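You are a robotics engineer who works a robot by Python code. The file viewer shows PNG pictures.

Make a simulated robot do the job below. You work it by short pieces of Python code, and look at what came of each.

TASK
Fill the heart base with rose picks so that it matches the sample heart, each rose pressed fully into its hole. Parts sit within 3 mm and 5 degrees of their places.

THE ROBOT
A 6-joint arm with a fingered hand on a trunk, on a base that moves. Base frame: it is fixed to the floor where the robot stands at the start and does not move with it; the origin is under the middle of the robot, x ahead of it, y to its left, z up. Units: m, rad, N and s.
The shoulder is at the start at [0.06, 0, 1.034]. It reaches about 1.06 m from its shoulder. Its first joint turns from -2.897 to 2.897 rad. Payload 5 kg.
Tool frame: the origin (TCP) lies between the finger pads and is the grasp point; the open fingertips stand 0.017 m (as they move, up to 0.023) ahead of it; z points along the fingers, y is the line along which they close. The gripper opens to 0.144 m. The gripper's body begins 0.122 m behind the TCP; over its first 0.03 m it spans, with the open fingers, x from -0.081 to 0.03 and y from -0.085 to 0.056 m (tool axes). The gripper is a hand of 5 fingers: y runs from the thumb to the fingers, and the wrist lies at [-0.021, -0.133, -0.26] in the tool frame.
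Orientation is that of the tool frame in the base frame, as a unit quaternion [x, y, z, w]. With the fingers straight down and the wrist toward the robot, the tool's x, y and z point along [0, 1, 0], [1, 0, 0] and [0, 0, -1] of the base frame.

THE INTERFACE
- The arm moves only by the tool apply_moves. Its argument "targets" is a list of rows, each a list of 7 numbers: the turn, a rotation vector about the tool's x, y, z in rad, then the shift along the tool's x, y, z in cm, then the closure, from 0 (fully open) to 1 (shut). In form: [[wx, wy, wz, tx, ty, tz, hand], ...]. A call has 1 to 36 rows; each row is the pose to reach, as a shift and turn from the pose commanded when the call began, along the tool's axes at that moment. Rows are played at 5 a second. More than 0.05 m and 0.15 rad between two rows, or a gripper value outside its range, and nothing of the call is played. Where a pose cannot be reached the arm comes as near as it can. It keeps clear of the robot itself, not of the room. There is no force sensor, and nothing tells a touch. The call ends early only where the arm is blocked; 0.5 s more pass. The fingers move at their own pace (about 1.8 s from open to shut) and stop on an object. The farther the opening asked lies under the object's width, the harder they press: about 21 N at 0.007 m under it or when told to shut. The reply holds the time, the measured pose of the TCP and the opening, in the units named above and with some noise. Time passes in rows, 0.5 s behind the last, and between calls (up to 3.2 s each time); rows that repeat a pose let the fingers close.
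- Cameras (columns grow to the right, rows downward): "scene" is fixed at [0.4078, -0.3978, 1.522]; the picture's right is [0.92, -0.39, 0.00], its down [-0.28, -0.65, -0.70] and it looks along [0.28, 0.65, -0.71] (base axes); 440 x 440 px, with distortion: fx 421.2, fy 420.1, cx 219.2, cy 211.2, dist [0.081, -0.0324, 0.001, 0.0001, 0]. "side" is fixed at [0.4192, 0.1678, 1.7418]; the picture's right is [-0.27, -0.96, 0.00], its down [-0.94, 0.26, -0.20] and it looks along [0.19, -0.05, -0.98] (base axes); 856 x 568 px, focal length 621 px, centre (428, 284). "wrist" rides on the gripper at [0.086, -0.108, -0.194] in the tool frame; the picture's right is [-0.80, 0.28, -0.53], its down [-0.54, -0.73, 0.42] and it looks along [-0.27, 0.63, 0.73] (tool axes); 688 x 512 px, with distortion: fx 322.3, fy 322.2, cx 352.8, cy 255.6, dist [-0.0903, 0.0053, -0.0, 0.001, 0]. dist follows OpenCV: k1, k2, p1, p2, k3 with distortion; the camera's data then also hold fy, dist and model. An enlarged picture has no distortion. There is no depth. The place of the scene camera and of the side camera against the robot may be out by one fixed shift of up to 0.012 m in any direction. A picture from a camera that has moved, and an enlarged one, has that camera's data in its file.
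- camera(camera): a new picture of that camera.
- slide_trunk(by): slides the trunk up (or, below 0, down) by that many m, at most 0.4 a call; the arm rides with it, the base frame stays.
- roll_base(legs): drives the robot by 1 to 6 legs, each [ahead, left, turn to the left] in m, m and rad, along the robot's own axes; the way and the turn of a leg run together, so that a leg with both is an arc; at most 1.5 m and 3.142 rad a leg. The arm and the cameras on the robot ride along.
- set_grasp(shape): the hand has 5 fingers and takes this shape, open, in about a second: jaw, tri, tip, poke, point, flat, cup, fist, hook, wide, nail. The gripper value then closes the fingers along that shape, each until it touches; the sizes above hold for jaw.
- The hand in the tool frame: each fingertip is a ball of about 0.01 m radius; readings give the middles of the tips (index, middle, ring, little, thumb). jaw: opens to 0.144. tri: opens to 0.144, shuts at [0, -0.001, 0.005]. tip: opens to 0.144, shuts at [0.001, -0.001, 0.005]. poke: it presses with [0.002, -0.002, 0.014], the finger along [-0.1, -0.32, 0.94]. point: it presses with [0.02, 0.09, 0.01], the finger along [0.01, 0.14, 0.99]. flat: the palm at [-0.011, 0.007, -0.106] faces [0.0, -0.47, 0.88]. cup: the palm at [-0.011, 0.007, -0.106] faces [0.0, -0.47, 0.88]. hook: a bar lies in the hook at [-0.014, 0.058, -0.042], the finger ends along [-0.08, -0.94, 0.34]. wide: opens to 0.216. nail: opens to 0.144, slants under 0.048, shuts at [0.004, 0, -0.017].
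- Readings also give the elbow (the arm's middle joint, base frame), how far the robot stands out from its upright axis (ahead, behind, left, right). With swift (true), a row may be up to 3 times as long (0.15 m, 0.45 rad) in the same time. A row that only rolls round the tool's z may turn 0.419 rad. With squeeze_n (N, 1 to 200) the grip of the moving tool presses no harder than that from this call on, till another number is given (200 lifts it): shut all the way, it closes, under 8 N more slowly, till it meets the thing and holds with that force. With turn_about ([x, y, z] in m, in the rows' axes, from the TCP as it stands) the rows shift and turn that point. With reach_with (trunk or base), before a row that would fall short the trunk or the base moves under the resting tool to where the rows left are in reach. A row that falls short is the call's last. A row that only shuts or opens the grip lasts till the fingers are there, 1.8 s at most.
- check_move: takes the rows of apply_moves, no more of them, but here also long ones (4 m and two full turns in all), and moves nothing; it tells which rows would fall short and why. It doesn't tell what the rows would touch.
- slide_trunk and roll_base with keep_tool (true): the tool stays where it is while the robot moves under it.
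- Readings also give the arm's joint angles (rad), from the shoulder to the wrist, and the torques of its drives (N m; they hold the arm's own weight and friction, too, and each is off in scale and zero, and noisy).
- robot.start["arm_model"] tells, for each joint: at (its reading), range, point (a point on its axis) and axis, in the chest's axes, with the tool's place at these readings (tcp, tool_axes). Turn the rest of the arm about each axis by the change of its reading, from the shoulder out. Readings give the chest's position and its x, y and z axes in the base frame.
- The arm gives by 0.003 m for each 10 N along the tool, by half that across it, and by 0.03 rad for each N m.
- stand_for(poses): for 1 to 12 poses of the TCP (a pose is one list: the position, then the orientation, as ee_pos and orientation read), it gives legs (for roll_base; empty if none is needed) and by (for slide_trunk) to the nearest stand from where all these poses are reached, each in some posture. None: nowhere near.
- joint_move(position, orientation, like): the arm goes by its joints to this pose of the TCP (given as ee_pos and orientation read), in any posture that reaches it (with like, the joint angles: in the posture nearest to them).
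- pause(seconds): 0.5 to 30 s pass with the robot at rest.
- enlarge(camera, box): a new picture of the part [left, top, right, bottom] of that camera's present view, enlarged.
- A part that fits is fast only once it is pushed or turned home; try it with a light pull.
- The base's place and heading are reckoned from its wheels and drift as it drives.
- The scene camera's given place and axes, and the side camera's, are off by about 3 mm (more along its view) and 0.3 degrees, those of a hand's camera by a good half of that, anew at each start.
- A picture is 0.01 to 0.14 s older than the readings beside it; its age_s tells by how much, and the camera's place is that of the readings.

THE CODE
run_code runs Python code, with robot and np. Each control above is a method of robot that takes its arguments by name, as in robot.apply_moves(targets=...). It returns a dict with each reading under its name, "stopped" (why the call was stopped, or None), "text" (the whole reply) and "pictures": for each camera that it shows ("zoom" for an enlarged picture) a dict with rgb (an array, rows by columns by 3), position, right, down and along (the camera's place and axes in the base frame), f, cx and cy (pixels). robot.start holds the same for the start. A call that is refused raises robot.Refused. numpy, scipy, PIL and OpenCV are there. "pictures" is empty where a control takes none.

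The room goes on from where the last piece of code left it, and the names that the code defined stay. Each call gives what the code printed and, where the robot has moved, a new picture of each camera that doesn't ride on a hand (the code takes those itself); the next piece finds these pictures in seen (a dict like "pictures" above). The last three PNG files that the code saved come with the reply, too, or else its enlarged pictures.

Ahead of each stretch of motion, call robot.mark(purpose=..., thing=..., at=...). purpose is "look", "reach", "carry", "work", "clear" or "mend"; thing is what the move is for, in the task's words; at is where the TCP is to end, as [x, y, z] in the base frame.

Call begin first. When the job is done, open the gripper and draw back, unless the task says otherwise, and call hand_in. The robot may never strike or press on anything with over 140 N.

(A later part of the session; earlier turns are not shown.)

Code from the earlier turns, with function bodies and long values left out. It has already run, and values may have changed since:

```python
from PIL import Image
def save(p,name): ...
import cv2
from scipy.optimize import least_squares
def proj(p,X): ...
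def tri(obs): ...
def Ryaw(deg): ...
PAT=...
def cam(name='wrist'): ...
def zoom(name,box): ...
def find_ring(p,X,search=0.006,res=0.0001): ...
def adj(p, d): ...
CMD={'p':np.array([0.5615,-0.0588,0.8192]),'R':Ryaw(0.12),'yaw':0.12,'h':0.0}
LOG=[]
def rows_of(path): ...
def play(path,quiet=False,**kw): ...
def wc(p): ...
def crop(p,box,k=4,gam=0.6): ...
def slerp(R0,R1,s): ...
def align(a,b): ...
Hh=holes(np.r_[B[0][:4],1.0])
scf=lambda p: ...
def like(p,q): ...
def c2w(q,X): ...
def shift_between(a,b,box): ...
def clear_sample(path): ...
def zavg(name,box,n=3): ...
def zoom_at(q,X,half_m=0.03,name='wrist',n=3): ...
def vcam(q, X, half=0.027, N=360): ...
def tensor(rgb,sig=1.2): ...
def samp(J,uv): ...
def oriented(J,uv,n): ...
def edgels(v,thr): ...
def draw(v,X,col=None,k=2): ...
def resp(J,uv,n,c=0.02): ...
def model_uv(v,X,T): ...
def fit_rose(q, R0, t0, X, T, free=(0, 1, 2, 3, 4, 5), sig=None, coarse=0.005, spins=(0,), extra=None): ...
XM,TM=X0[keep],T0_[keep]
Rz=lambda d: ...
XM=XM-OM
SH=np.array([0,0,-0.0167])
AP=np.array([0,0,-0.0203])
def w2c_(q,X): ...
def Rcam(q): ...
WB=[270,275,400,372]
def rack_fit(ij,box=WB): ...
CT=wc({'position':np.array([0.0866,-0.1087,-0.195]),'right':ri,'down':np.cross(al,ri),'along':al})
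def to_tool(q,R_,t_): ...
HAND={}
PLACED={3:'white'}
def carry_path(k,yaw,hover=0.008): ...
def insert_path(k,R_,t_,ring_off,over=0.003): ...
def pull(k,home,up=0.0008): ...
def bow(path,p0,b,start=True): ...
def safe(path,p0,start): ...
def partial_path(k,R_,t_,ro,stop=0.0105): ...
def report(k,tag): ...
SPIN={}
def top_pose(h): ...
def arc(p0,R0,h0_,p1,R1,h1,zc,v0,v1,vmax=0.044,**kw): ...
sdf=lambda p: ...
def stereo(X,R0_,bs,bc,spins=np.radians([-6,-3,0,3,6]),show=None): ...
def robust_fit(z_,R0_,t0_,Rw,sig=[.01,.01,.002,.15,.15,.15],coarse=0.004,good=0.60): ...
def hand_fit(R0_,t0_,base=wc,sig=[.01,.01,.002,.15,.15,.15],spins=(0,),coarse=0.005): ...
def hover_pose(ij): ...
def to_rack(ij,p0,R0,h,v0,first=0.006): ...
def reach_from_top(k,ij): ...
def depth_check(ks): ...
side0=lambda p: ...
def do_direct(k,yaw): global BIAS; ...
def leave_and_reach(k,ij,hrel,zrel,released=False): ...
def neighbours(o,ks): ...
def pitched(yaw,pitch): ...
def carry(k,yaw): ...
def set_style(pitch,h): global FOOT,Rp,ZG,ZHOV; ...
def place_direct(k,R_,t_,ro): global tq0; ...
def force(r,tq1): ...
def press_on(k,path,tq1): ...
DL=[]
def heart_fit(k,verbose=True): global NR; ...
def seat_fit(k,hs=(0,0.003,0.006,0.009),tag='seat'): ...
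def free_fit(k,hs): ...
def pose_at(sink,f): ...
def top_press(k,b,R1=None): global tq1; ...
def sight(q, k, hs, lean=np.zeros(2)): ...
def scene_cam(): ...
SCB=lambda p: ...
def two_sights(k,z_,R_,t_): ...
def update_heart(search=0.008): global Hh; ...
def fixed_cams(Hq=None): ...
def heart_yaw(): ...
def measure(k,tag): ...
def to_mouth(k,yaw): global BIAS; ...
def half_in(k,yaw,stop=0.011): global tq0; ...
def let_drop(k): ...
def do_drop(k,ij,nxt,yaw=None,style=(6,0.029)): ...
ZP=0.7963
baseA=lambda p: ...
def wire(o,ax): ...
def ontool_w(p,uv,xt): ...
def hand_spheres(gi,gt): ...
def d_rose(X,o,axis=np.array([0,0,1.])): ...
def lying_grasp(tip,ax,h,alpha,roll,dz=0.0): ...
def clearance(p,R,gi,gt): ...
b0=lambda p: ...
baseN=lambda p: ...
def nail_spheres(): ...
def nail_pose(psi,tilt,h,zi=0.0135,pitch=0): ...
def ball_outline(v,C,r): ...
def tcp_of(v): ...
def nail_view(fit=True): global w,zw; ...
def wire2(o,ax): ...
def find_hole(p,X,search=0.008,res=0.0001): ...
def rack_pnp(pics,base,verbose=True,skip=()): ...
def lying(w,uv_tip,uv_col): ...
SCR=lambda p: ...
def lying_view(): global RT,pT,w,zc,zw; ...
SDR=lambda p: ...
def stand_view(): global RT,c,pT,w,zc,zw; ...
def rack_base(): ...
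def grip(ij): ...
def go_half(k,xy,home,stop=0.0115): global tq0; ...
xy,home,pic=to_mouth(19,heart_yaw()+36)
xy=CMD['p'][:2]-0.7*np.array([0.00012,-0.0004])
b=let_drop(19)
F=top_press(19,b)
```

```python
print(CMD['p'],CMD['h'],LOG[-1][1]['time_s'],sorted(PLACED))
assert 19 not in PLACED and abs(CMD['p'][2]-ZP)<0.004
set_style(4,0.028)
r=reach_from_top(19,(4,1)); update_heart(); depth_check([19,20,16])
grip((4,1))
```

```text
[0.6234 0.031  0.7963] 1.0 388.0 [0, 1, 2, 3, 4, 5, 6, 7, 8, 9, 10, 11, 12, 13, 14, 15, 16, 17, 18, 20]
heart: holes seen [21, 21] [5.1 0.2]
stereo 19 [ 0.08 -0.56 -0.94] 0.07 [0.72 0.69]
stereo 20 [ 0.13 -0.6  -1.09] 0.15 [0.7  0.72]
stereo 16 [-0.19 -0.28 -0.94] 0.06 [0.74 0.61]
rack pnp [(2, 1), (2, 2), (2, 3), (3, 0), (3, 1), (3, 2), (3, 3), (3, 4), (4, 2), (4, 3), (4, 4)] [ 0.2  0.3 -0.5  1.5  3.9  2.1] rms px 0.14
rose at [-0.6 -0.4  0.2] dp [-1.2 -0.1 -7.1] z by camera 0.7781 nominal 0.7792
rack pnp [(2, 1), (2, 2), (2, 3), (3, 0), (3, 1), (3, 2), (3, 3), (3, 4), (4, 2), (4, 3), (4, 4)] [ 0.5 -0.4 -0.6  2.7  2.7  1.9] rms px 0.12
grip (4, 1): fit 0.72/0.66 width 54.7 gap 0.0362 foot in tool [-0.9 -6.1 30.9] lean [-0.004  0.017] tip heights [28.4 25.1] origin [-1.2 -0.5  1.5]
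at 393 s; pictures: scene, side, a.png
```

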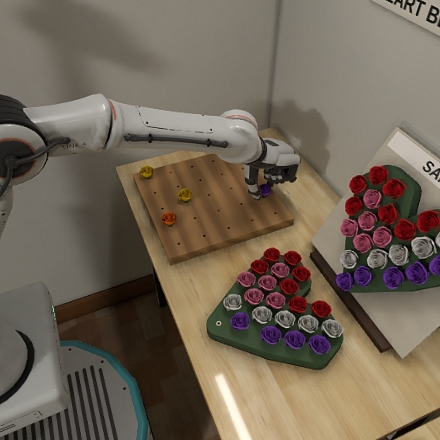

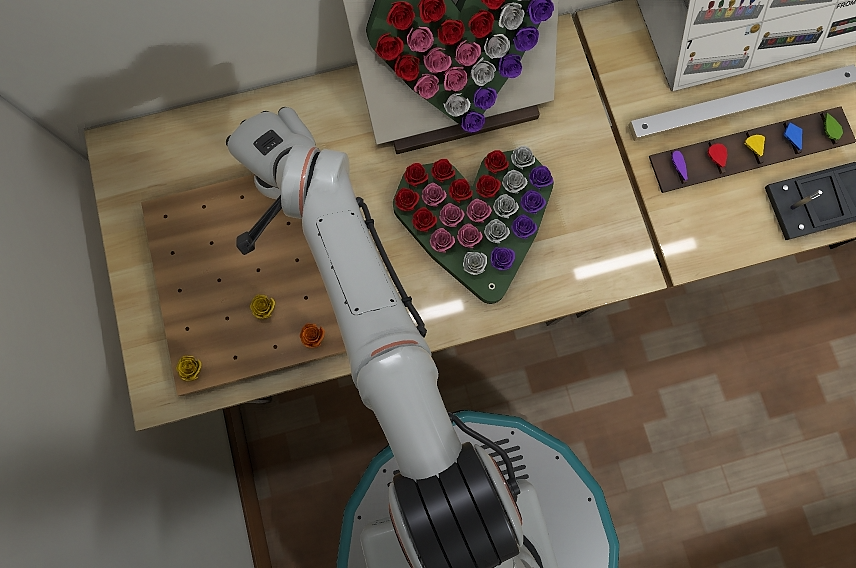

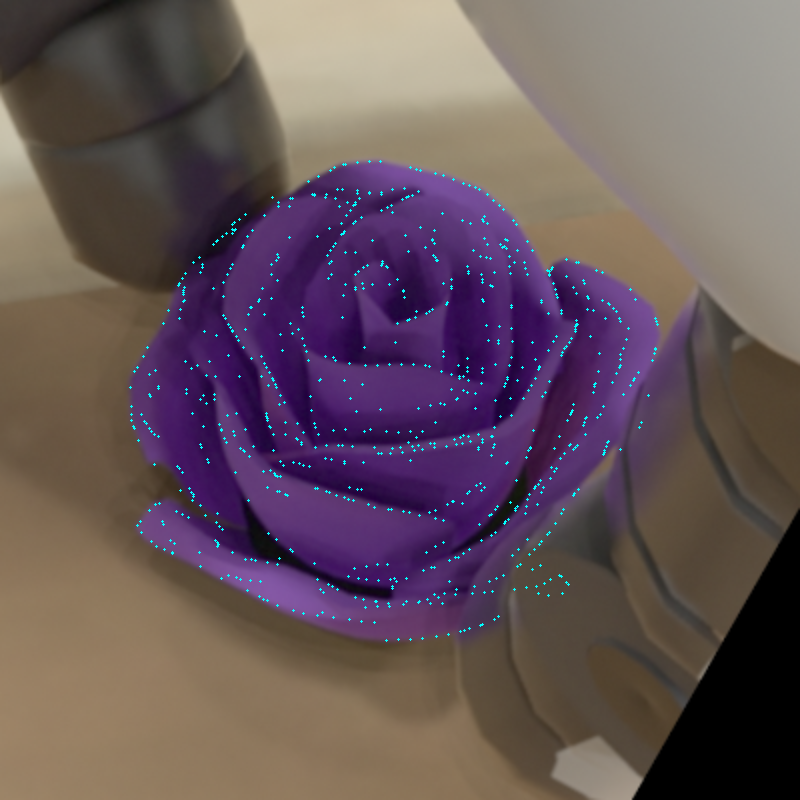

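```python
bs,bc=fixed_cams(); C0=np.array([0,0,0.027]); HEAD={}
for j in (19,20,15,16,17,10,11,12,18):
    d_,e_,s_,_=stereo(Hh[j],SPIN.get(j,Rz(-45)),bs,bc,spins=np.radians([-3,0,3])); HEAD[j]=Hh[j]+d_+C0
k=21; yaw=heart_yaw()+68
Rt=Ryaw(yaw)@align(-HAND['R'][:,2],np.array([0,0,1.])); pt=Hh[k]+[0,0,0.011]-Rt@HAND['t']
for nm,S in (('shut',hand_spheres(0.025,0.029)),('open',hand_spheres(0.034,0.036))):
    X=pt+S[:,:3]@Rt.T; dh={j:(d_rose(X,Hh[j])-S[:,3]).min() for j in PLACED}; j=min(dh,key=dh.get); print(nm,j,round(dh[j]*1000,1)); assert dh[j]>0.001
r,R_,t_,s_,ro,pic=carry(k,yaw); print(r['joint angles'],CMD['p'])
def measure21(tag):
    pics=[zavg('wrist',[215,280,375,400],2),zavg('wrist',[230,180,430,340],2)]
    d0=np.mean(DL[-8:],0); b0=lambda p:adj(wc(p),d0); obs=[]
    uv,sc,Y=find_ring(b0(pics[0]),Hh[k],0.005)
    if sc>0.8: obs.append((pics[0],Hh[k],uv,0.2))
    q=b0(pics[1]); used=[]
    for j in HEAD:
        a=proj(q,HEAD[j])[0]
        if not(40<a[0]<648 and 40<a[1]<472): continue
        Rj,tj,sj,_=fit_rose(q,SPIN.get(j,Rz(-45)),HEAD[j]-C0,XM,TM,free=(0,1,5),coarse=0.005)
        used.append((j,round(float(sj.mean()),2)))
        if sj.mean()>0.45: obs.append((pics[1],HEAD[j],proj(q,tj+C0)[0],0.8))
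    f=lambda d:np.concatenate([(proj(adj(b0(p),d),X)[0]-u_)/sg for p,X,u_,sg in obs]+[d[:3]/0.002,d[3:]/0.004])
    sol=least_squares(f,np.zeros(6),x_scale=0.001,loss='soft_l1',f_scale=2); base=lambda p:adj(b0(p),sol.x)
    print(tag,'ring',round(sc,2),used,(sol.x*1000).round(1),'res',sol.fun[:-6].round(1))
    q=base(pics[0]); z_,R_,t_,s_,v_=hand_fit(Rcam(q)@Rcam(CT).T@HAND['R'],c2w(q,w2c_(CT,HAND['t'])),base,coarse=0.003)
    old=HAND['t'].copy(); HAND['R'],HAND['t']=to_tool(z_,R_,t_)
    print('  wrist: fit',round(s_,2),'apex',((t_+R_@AP-Hh[k])*1000).round(2),'axis',R_[:2,2].round(3),'moved in hand',((HAND['t']-old)*1000).round(1))
    zs_=bs(zoom_at(bs(robot.start['pictures']['side']),t_+[0,0,0.02],0.04,'side',3))
    Rs,ts,ss,vs=fit_rose(zs_,R_,t_,XM,TM,free=(0,1,5),coarse=0.003)
    Y,e_=tri([(z_,proj(z_,t_+R_@C0)[0]),(zs_,proj(zs_,ts+Rs@C0)[0])]); ap2=Y+R_@(AP-C0)-Hh[k]
    print('  side: fit',round(ss.mean(),2),'apex',((ts+Rs@AP-Hh[k])*1000).round(2),'two rays',(ap2*1000).round(2),'miss',round(e_[0]*1000,2))
    qw_=like(zoom_at(like(cam(),z_),Hh[k]+[0,0,0.006],0.02,'wrist',3),z_); S1=sight(qw_,k,(t_+R_@SH-Hh[k])[2],R_[:2,2]); print('  sight',S1[0].round(2),round(S1[1]*1000,2),round(S1[2],2),round(S1[3]*1000,2))
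    Image.fromarray(np.hstack([draw(v_,XM[::6]@R_.T+t_,k=2)[:744,100:700],draw(vs,XM[::6]@Rs.T+ts,k=2)[:744,100:700],cv2.resize(S1[4],None,fx=2,fy=2)[:744]])).save('a.png')
    return R_,t_,ap2,S1
R_,t_,ap2,S1=measure21('hover')
```

```text
shut 19 3.3
open 19 2.9
hover 21: fit 0.65 apex [-0.6  1.3  7.1] axis [-0.004 -0.016] moved in hand [-0.4  0.2  0.3] ring 0.97 [ 0.06 -0.1 ]
[0.616, 0.148, 0.0, 1.908, 0.311, 1.545, -2.447] [0.5806 0.0147 0.8045]
hover ring 0.97 [(19, 0.33), (15, 0.19), (16, 0.07), (10, 0.16), (11, 0.1)] [-1.6 -3.1  0.5  3.  -1.6  0.8] res [-0. -0.]
  wrist: fit 0.65 apex [-0.56  1.34  7.  ] axis [-0.004 -0.016] moved in hand [ 0. -0. -0.]
  side: fit 0.31 apex [-0.26  1.65  7.  ] two rays [-0.15  1.55  6.44] miss 0.02
  sight [ 0.44 -0.9 ] -1.78 0.36 0.0
at 397 s; pictures: scene, side, a.png
```

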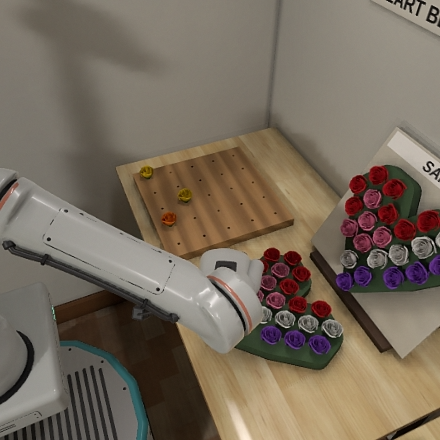

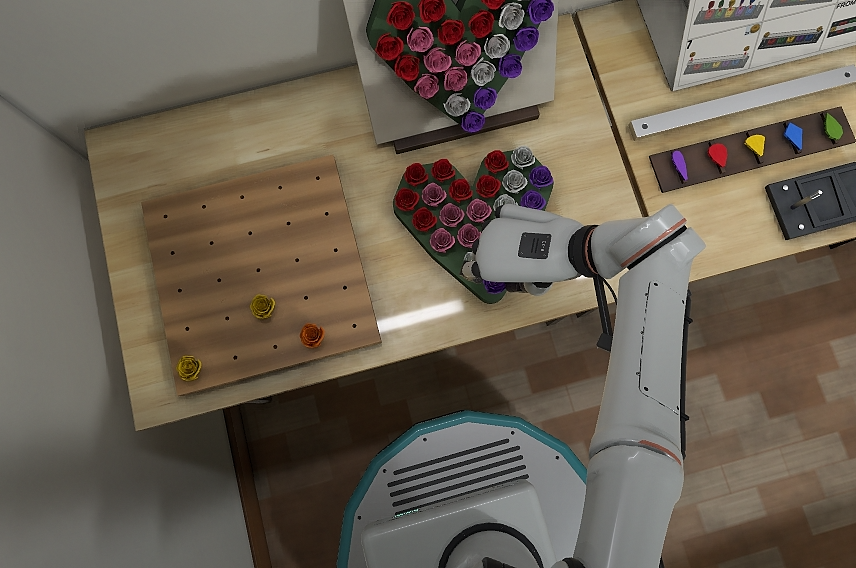

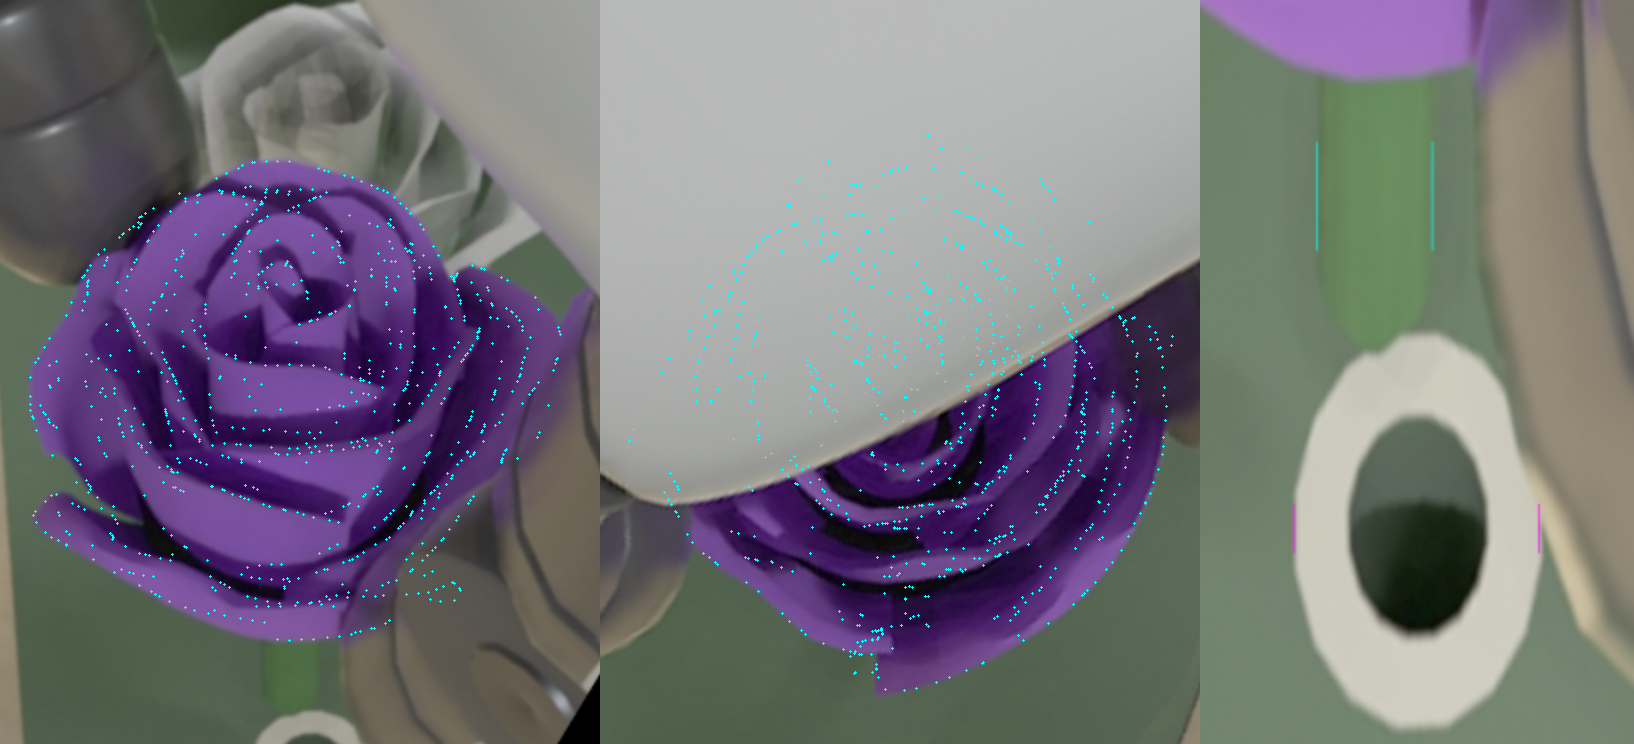

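```python
e=np.array([-0.00025,0.00185,0.0064]); R1=CMD['R']; p=CMD['p']-np.r_[0.9*e[:2],e[2]]
r=play([(p+[0,0,0.004],R1,1.0),(p+[0,0,0.0022],R1,1.0)])
R_,t_,ap2,S1=measure21('mouth')
```

```text
t=397.2 cmd=[0.5808 0.013  0.8003] err=[-0.2 -0.2 -0.2] rot=[ 2.6  0.2 -7.2] gap=0.0356 idx=[-0.0005, 0.0261, 0.0048] th=[0.0, -0.0277, 0.0038] stop=None
mouth ring 0.83 [(19, 0.33), (15, 0.18), (16, 0.06), (10, 0.17), (11, 0.11)] [-2.3 -2.2  0.3  2.3 -2.3  0.9] res [-0. -0.]
  wrist: fit 0.65 apex [-2.06 -0.6   5.32] axis [-0.004 -0.013] moved in hand [ 0. -0. -0.]
  side: fit 0.31 apex [-0.69  0.58  5.32] two rays [-0.33  0.22  2.96] miss 0.04
  sight [ 0.45 -0.89] -0.76 0.32 0.02
at 397 s; pictures: scene, side, a.png
```

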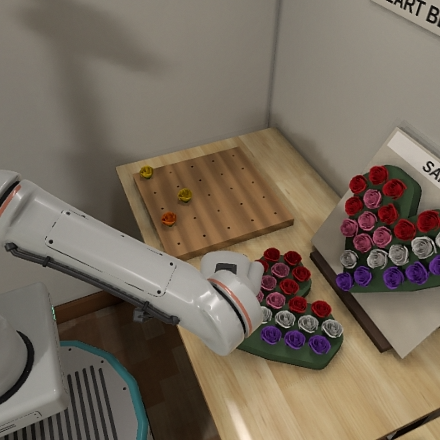

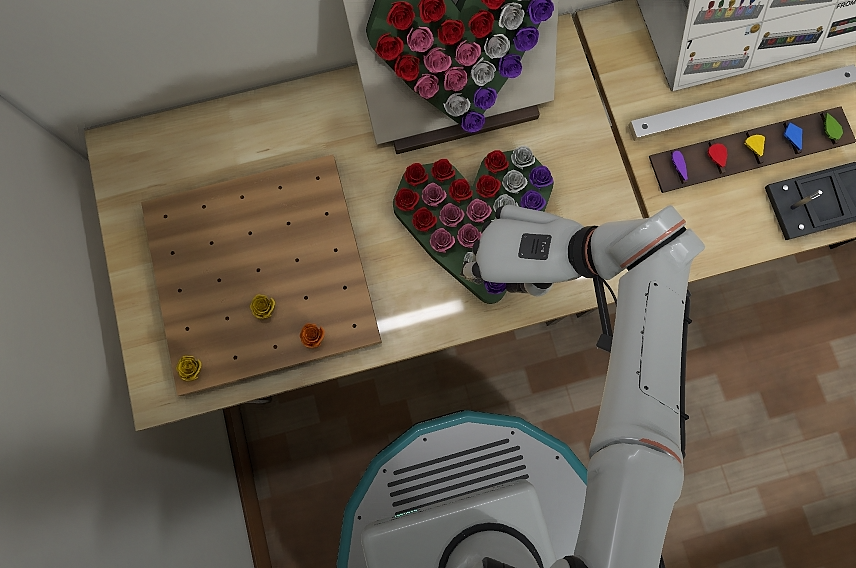

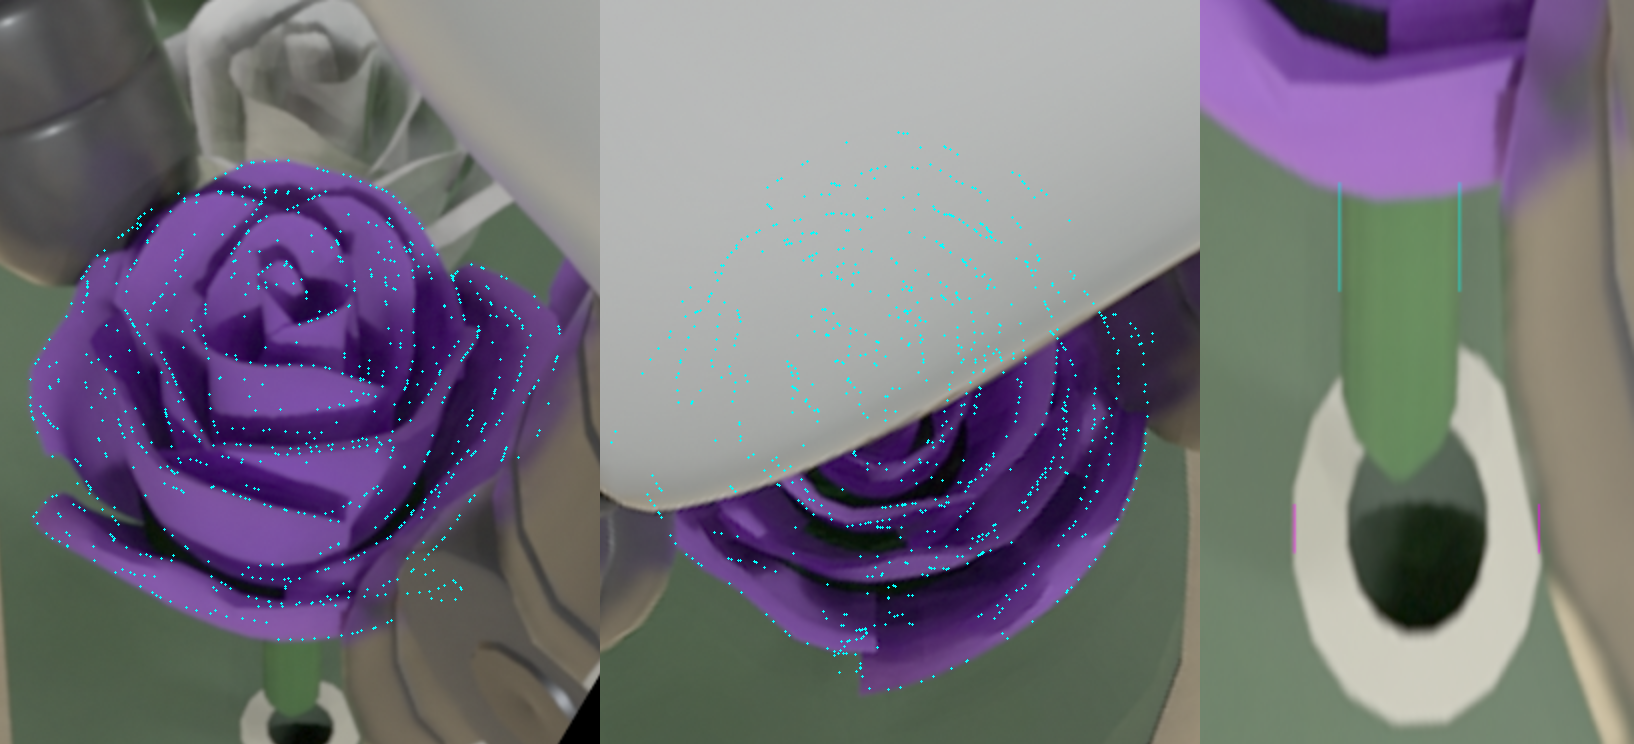

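```python
e=np.array([-0.0004,0.00065,0.0025]); xy=CMD['p'][:2]-0.8*e[:2]; home=CMD['p'][2]-e[2]+AP[2]; SPIN[21]=align(R_[:,2],np.array([0,0,1.]))@R_
tq0=np.array(LOG[-1][1]['joint torques']); stop=0.0108
r=play([(np.r_[xy,z],R1,1.0) for z in [home-AP[2]+0.0007,home-AP[2]-0.0025,home+stop+0.003,home+stop]]); print('load',force(r,tq0))
R_,t_,ap2,S1=measure21('half in')
```

```text
t=398.3 cmd=[0.5811 0.0125 0.7883] err=[-0.5 -0.9 -0.2] rot=[ 2.6  0.2 -7.2] gap=0.0356 idx=[-0.0005, 0.0261, 0.0048] th=[0.0, -0.0277, 0.0038] stop=None
load 0.0
half in ring 0.74 [(19, 0.32), (15, 0.18), (16, 0.05), (10, 0.15)] [0. 0. 0. 0. 0. 0.] res []
  wrist: fit 0.65 apex [ 1.71 -4.84 -7.01] axis [-0.012 -0.016] moved in hand [-0.1  0.  -0.2]
  side: fit 0.27 apex [-0.04 -1.6  -7.01] two rays [ 1.42 -3.16 -8.59] miss 1.76
  sight [ 0.48 -0.88] 2.03 0.28 0.0
at 398 s; pictures: scene, side, a.png
```

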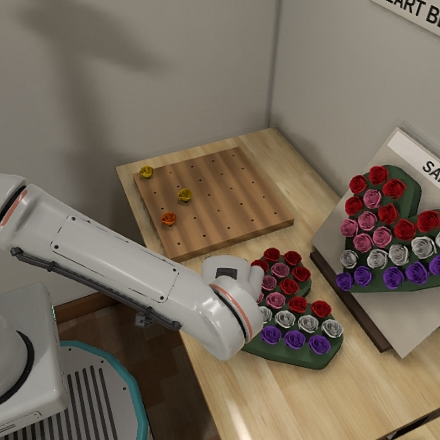

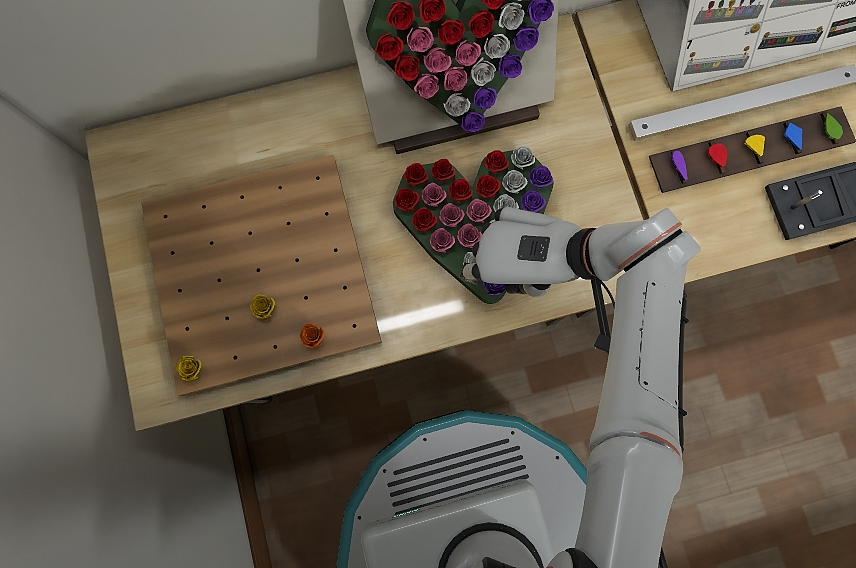

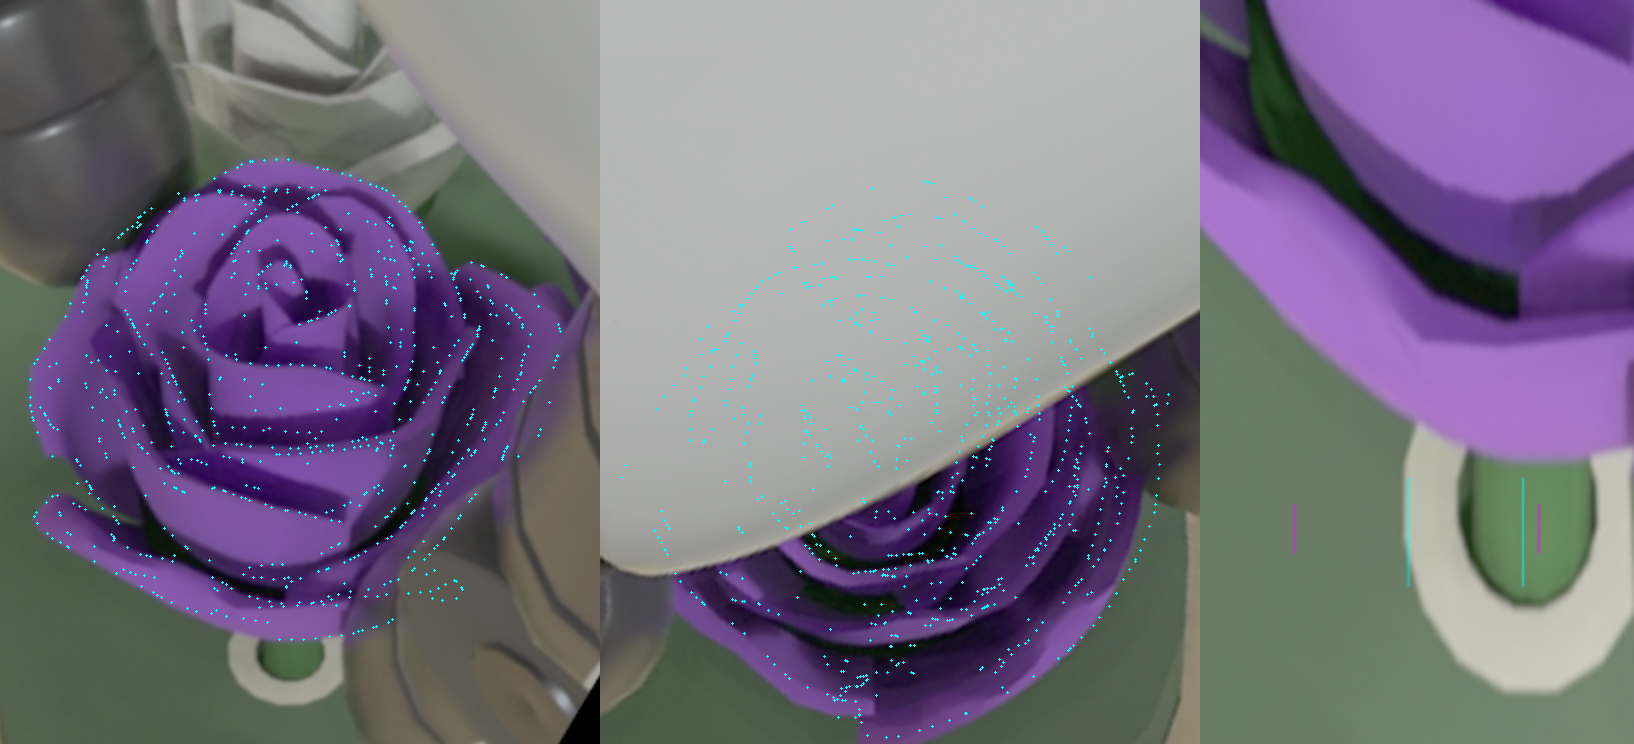

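```python
held=HAND['t'].copy()
r=play([(CMD['p'],CMD['R'],0.68)],quiet=True)
z_=wc(zavg('wrist',WB,2)); pT,RT=tcp_of(z_); best=None
for dz in (0.011,0.009,0.005,0.0):
    Rf,tf,sf,vf=fit_rose(z_,SPIN[21],pT+RT@held-[0,0,dz],XM,TM,sig=[.003,.003,.004,.1,.1,.1],coarse=0.003)
    if best is None or sf.mean()>best[3]: best=(z_,Rf,tf,sf.mean(),vf)
b=best; slid=b[2]-(pT+RT@held); print('fit',round(b[3],2),'slid',(slid*1000).round(1),'axis',b[1][:2,2].round(3),'gap',r['finger_gap'])
Image.fromarray(draw(b[4],XM[::6]@b[1].T+b[2],k=2)).save('a.png')
assert b[3]>0.55 and slid[2]<-0.007 and np.hypot(*slid[:2])<0.0025
F=top_press(21,b); print(F)
save(zoom('wrist',WB),'b.png')
```

```text
fit 0.67 slid [ -0.4   0.7 -10.1] axis [ 0.003 -0.003] gap 0.0459
top press 21: 17.2 N fk [-0.9 -0.4  4.3] t 403.1
17.172612826216977
at 403 s; pictures: scene, side, a.png, b.png
```

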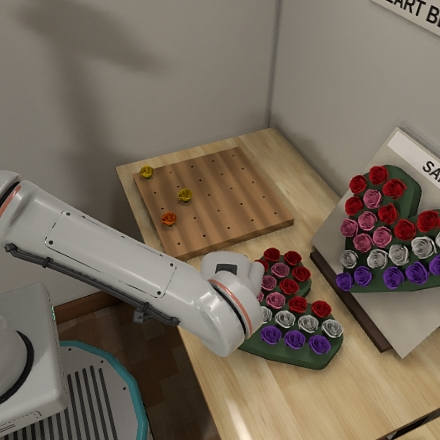

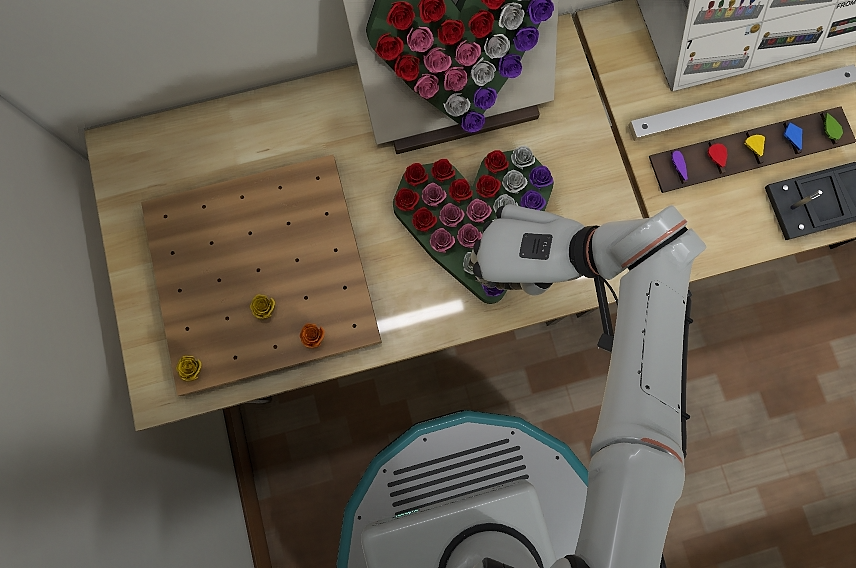

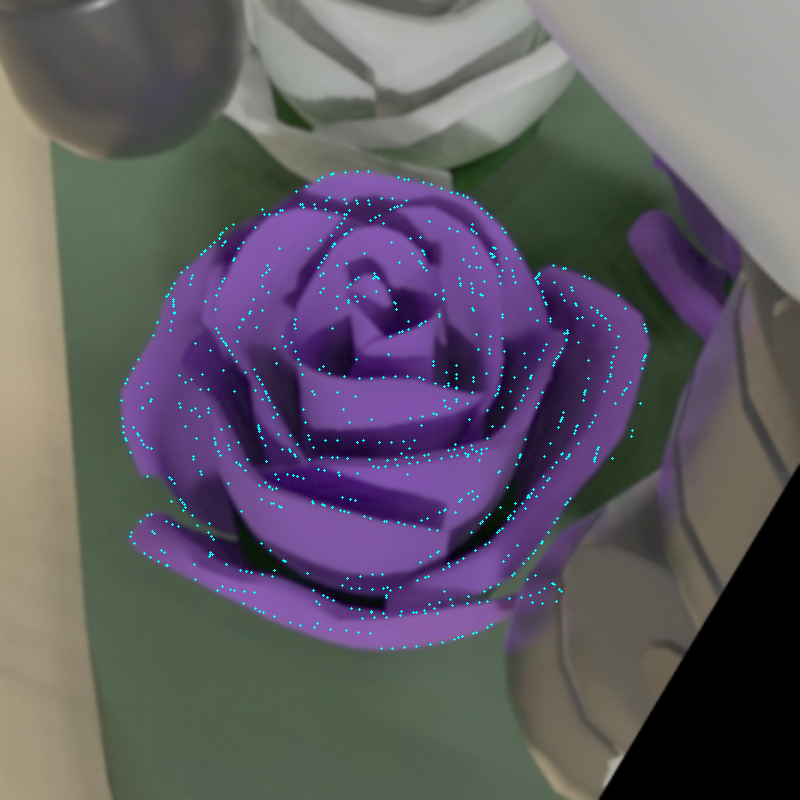

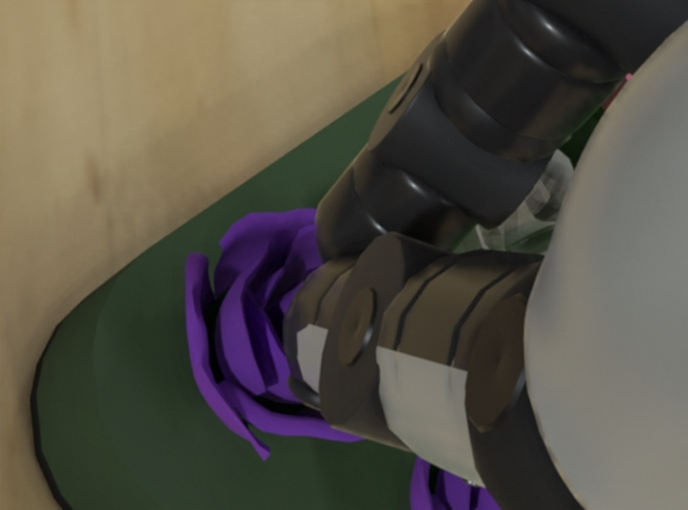

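```python
PLACED[21]=PAT[21]; p0=CMD['p'].copy(); R0=CMD['R']; Re=Ryaw(20)
way=[((p0[0],p0[1],0.805),0,1.0),((p0[0],p0[1]+0.002,0.825),0.03,1.0),((0.583,0.030,0.852),0.14,0.6),((0.588,0.062,0.874),0.29,0.2),((0.596,0.103,0.888),0.45,0),((0.606,0.147,0.896),0.61,0),((0.616,0.191,0.900),0.76,0),((0.625,0.231,0.902),0.89,0),((0.631,0.259,0.903),0.97,0),((0.633,0.270,0.903),1,0)]
path=[(np.array(p),slerp(R0,Re,f),h) for p,f,h in way]
t=robot.check_move(targets=rows_of(path))['text']; assert t.startswith('every'),t
robot.mark(purpose='clear',thing='heart base',at=list(map(float,path[-1][0])))
r=play(path)
bs,bc=fixed_cams(); rows=[]
for j in range(22):
    d_,e_,s_,_=stereo(Hh[j],SPIN.get(j,Rz(-45)),bs,bc,spins=np.radians([-6,-3,0,3,6])); rows.append(d_); print(j,PAT[j],(d_*1000).round(2),round(e_*1000,2),np.round(s_,2))
zh=zavg('side',[375,130,575,315],3); zc=zavg('scene',[200,235,350,385],3); zsam=zavg('scene',[315,150,440,300],3); zsam2=zavg('side',[345,0,575,150],3)
Image.fromarray(np.hstack([crop(zh,[0,0,856,568],k=1,gam=0.8),crop(zsam2,[0,0,856,568],k=1,gam=0.8)])).save('a.png')
Image.fromarray(np.hstack([crop(zc,[0,0,440,440],k=1.8,gam=0.8),crop(zsam,[0,0,440,440],k=1.8,gam=0.8)])).save('b.png')
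```

```text
t=406.3 cmd=[0.633 0.27  0.903] err=[ 1.5 -0.6 -0.3] rot=[ 1.1  1.6 -3.7] gap=0.1381 idx=[0.0005, 0.0804, 0.0041] th=[0.0003, -0.0831, 0.003] stop=None
0 red [-0.22 -0.21 -0.93] 0.11 [0.73 0.56]
1 red [-0.2  -0.12 -0.9 ] 0.1 [0.73 0.58]
2 red [-0.04 -0.14 -1.18] 0.07 [0.73 0.59]
3 white [ 0.03 -0.15 -1.21] 0.07 [0.72 0.61]
4 red [-0.07 -0.47 -0.91] 0.04 [0.74 0.63]
5 pink [-0.18 -0.29 -0.83] 0.04 [0.75 0.6 ]
6 red [-0.08 -0.11 -1.18] 0.08 [0.73 0.56]
7 red [ 0.04 -0.41 -0.99] 0.06 [0.74 0.71]
8 white [ 0.02 -0.3  -1.06] 0.02 [0.73 0.67]
9 purple [-0.06 -0.15 -1.05] 0.08 [0.73 0.62]
10 red [-0.22 -0.3  -0.87] 0.08 [0.73 0.58]
11 pink [-0.14 -0.29 -1.01] 0.07 [0.75 0.64]
12 pink [-0.05 -0.35 -1.04] 0.07 [0.75 0.66]
13 white [-0.07 -0.28 -0.95] 0.03 [0.74 0.65]
14 purple [-0.03 -0.36 -1.01] 0.08 [0.72 0.65]
15 pink [-0.2  -0.27 -0.96] 0.08 [0.75 0.58]
16 pink [-0.19 -0.28 -0.94] 0.05 [0.74 0.61]
17 white [-0.09 -0.33 -1.25] 0.13 [0.75 0.63]
18 purple [-0.11 -0.34 -0.94] 0.04 [0.72 0.62]
19 white [ 0.08 -0.55 -0.95] 0.06 [0.72 0.7 ]
20 purple [ 0.14 -0.6  -1.08] 0.15 [0.7  0.72]
21 purple [ 0.28 -0.67 -0.88] 0.09 [0.69 0.73]
at 406 s; pictures: scene, side, a.png, b.png
```

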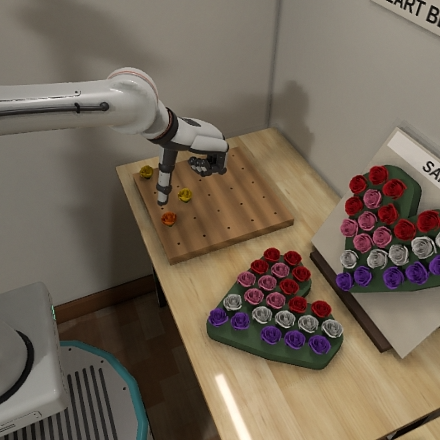

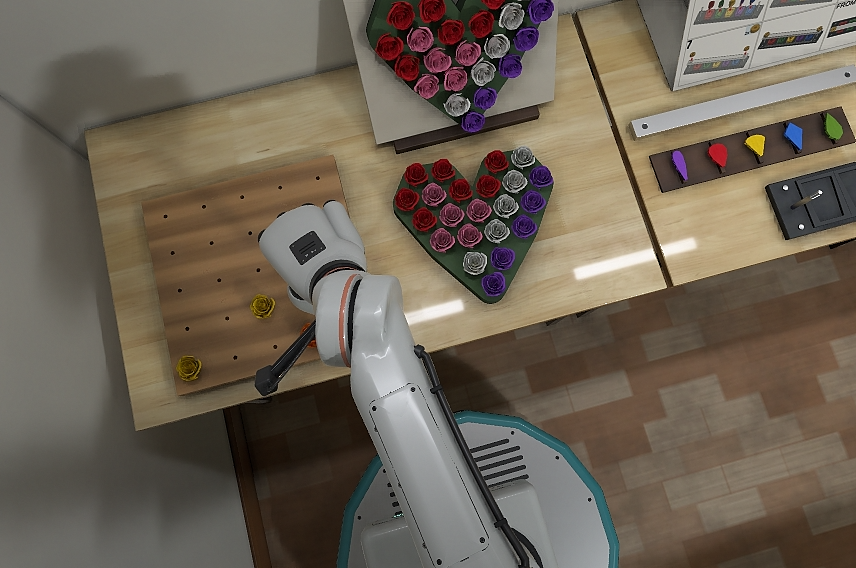

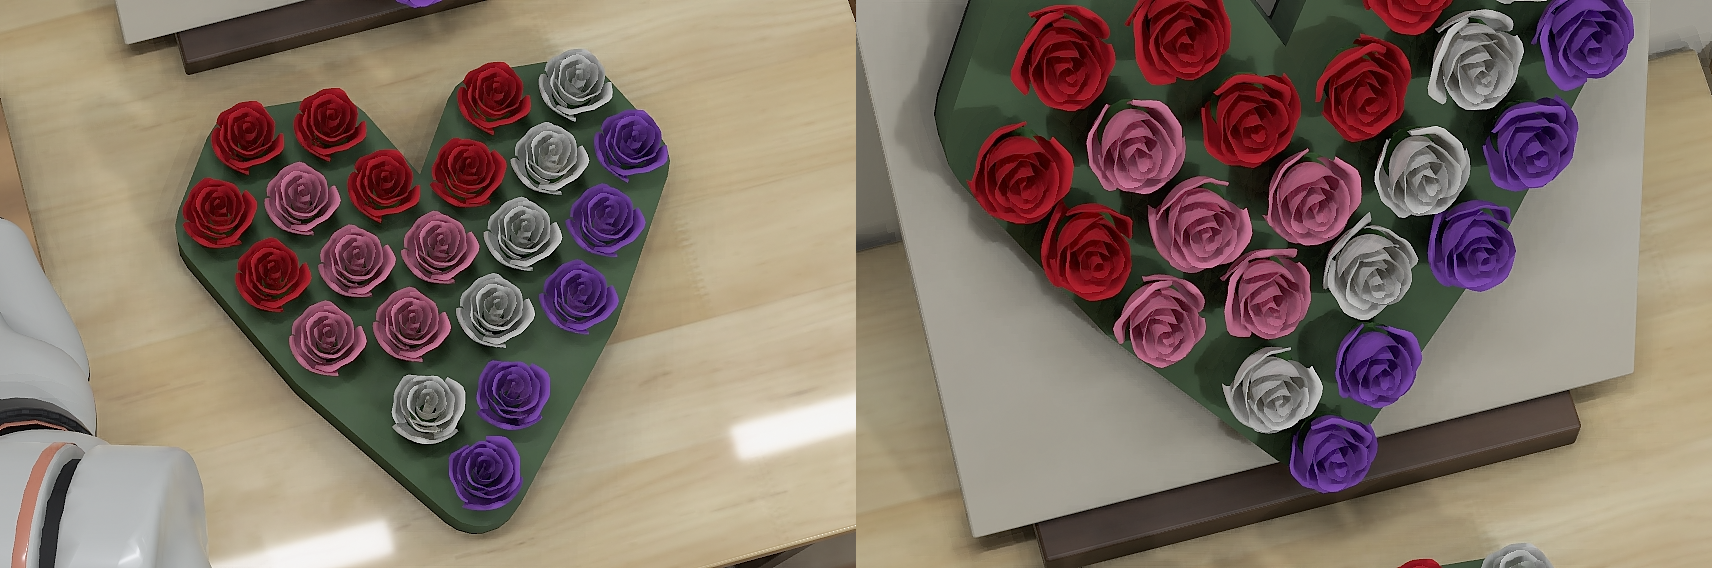

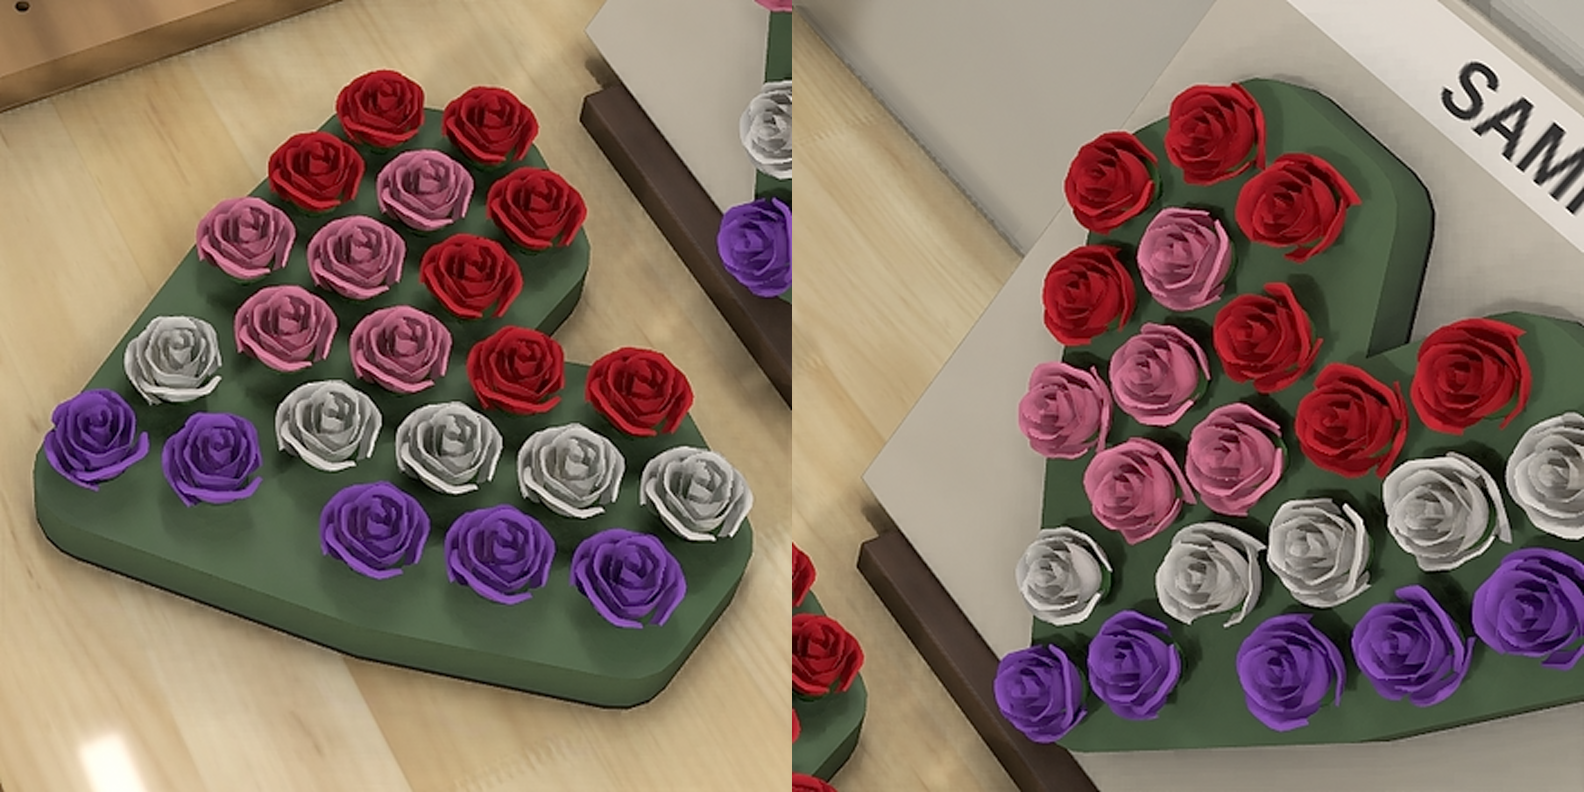

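Request:
hand_in()

```text
Handed in.
```

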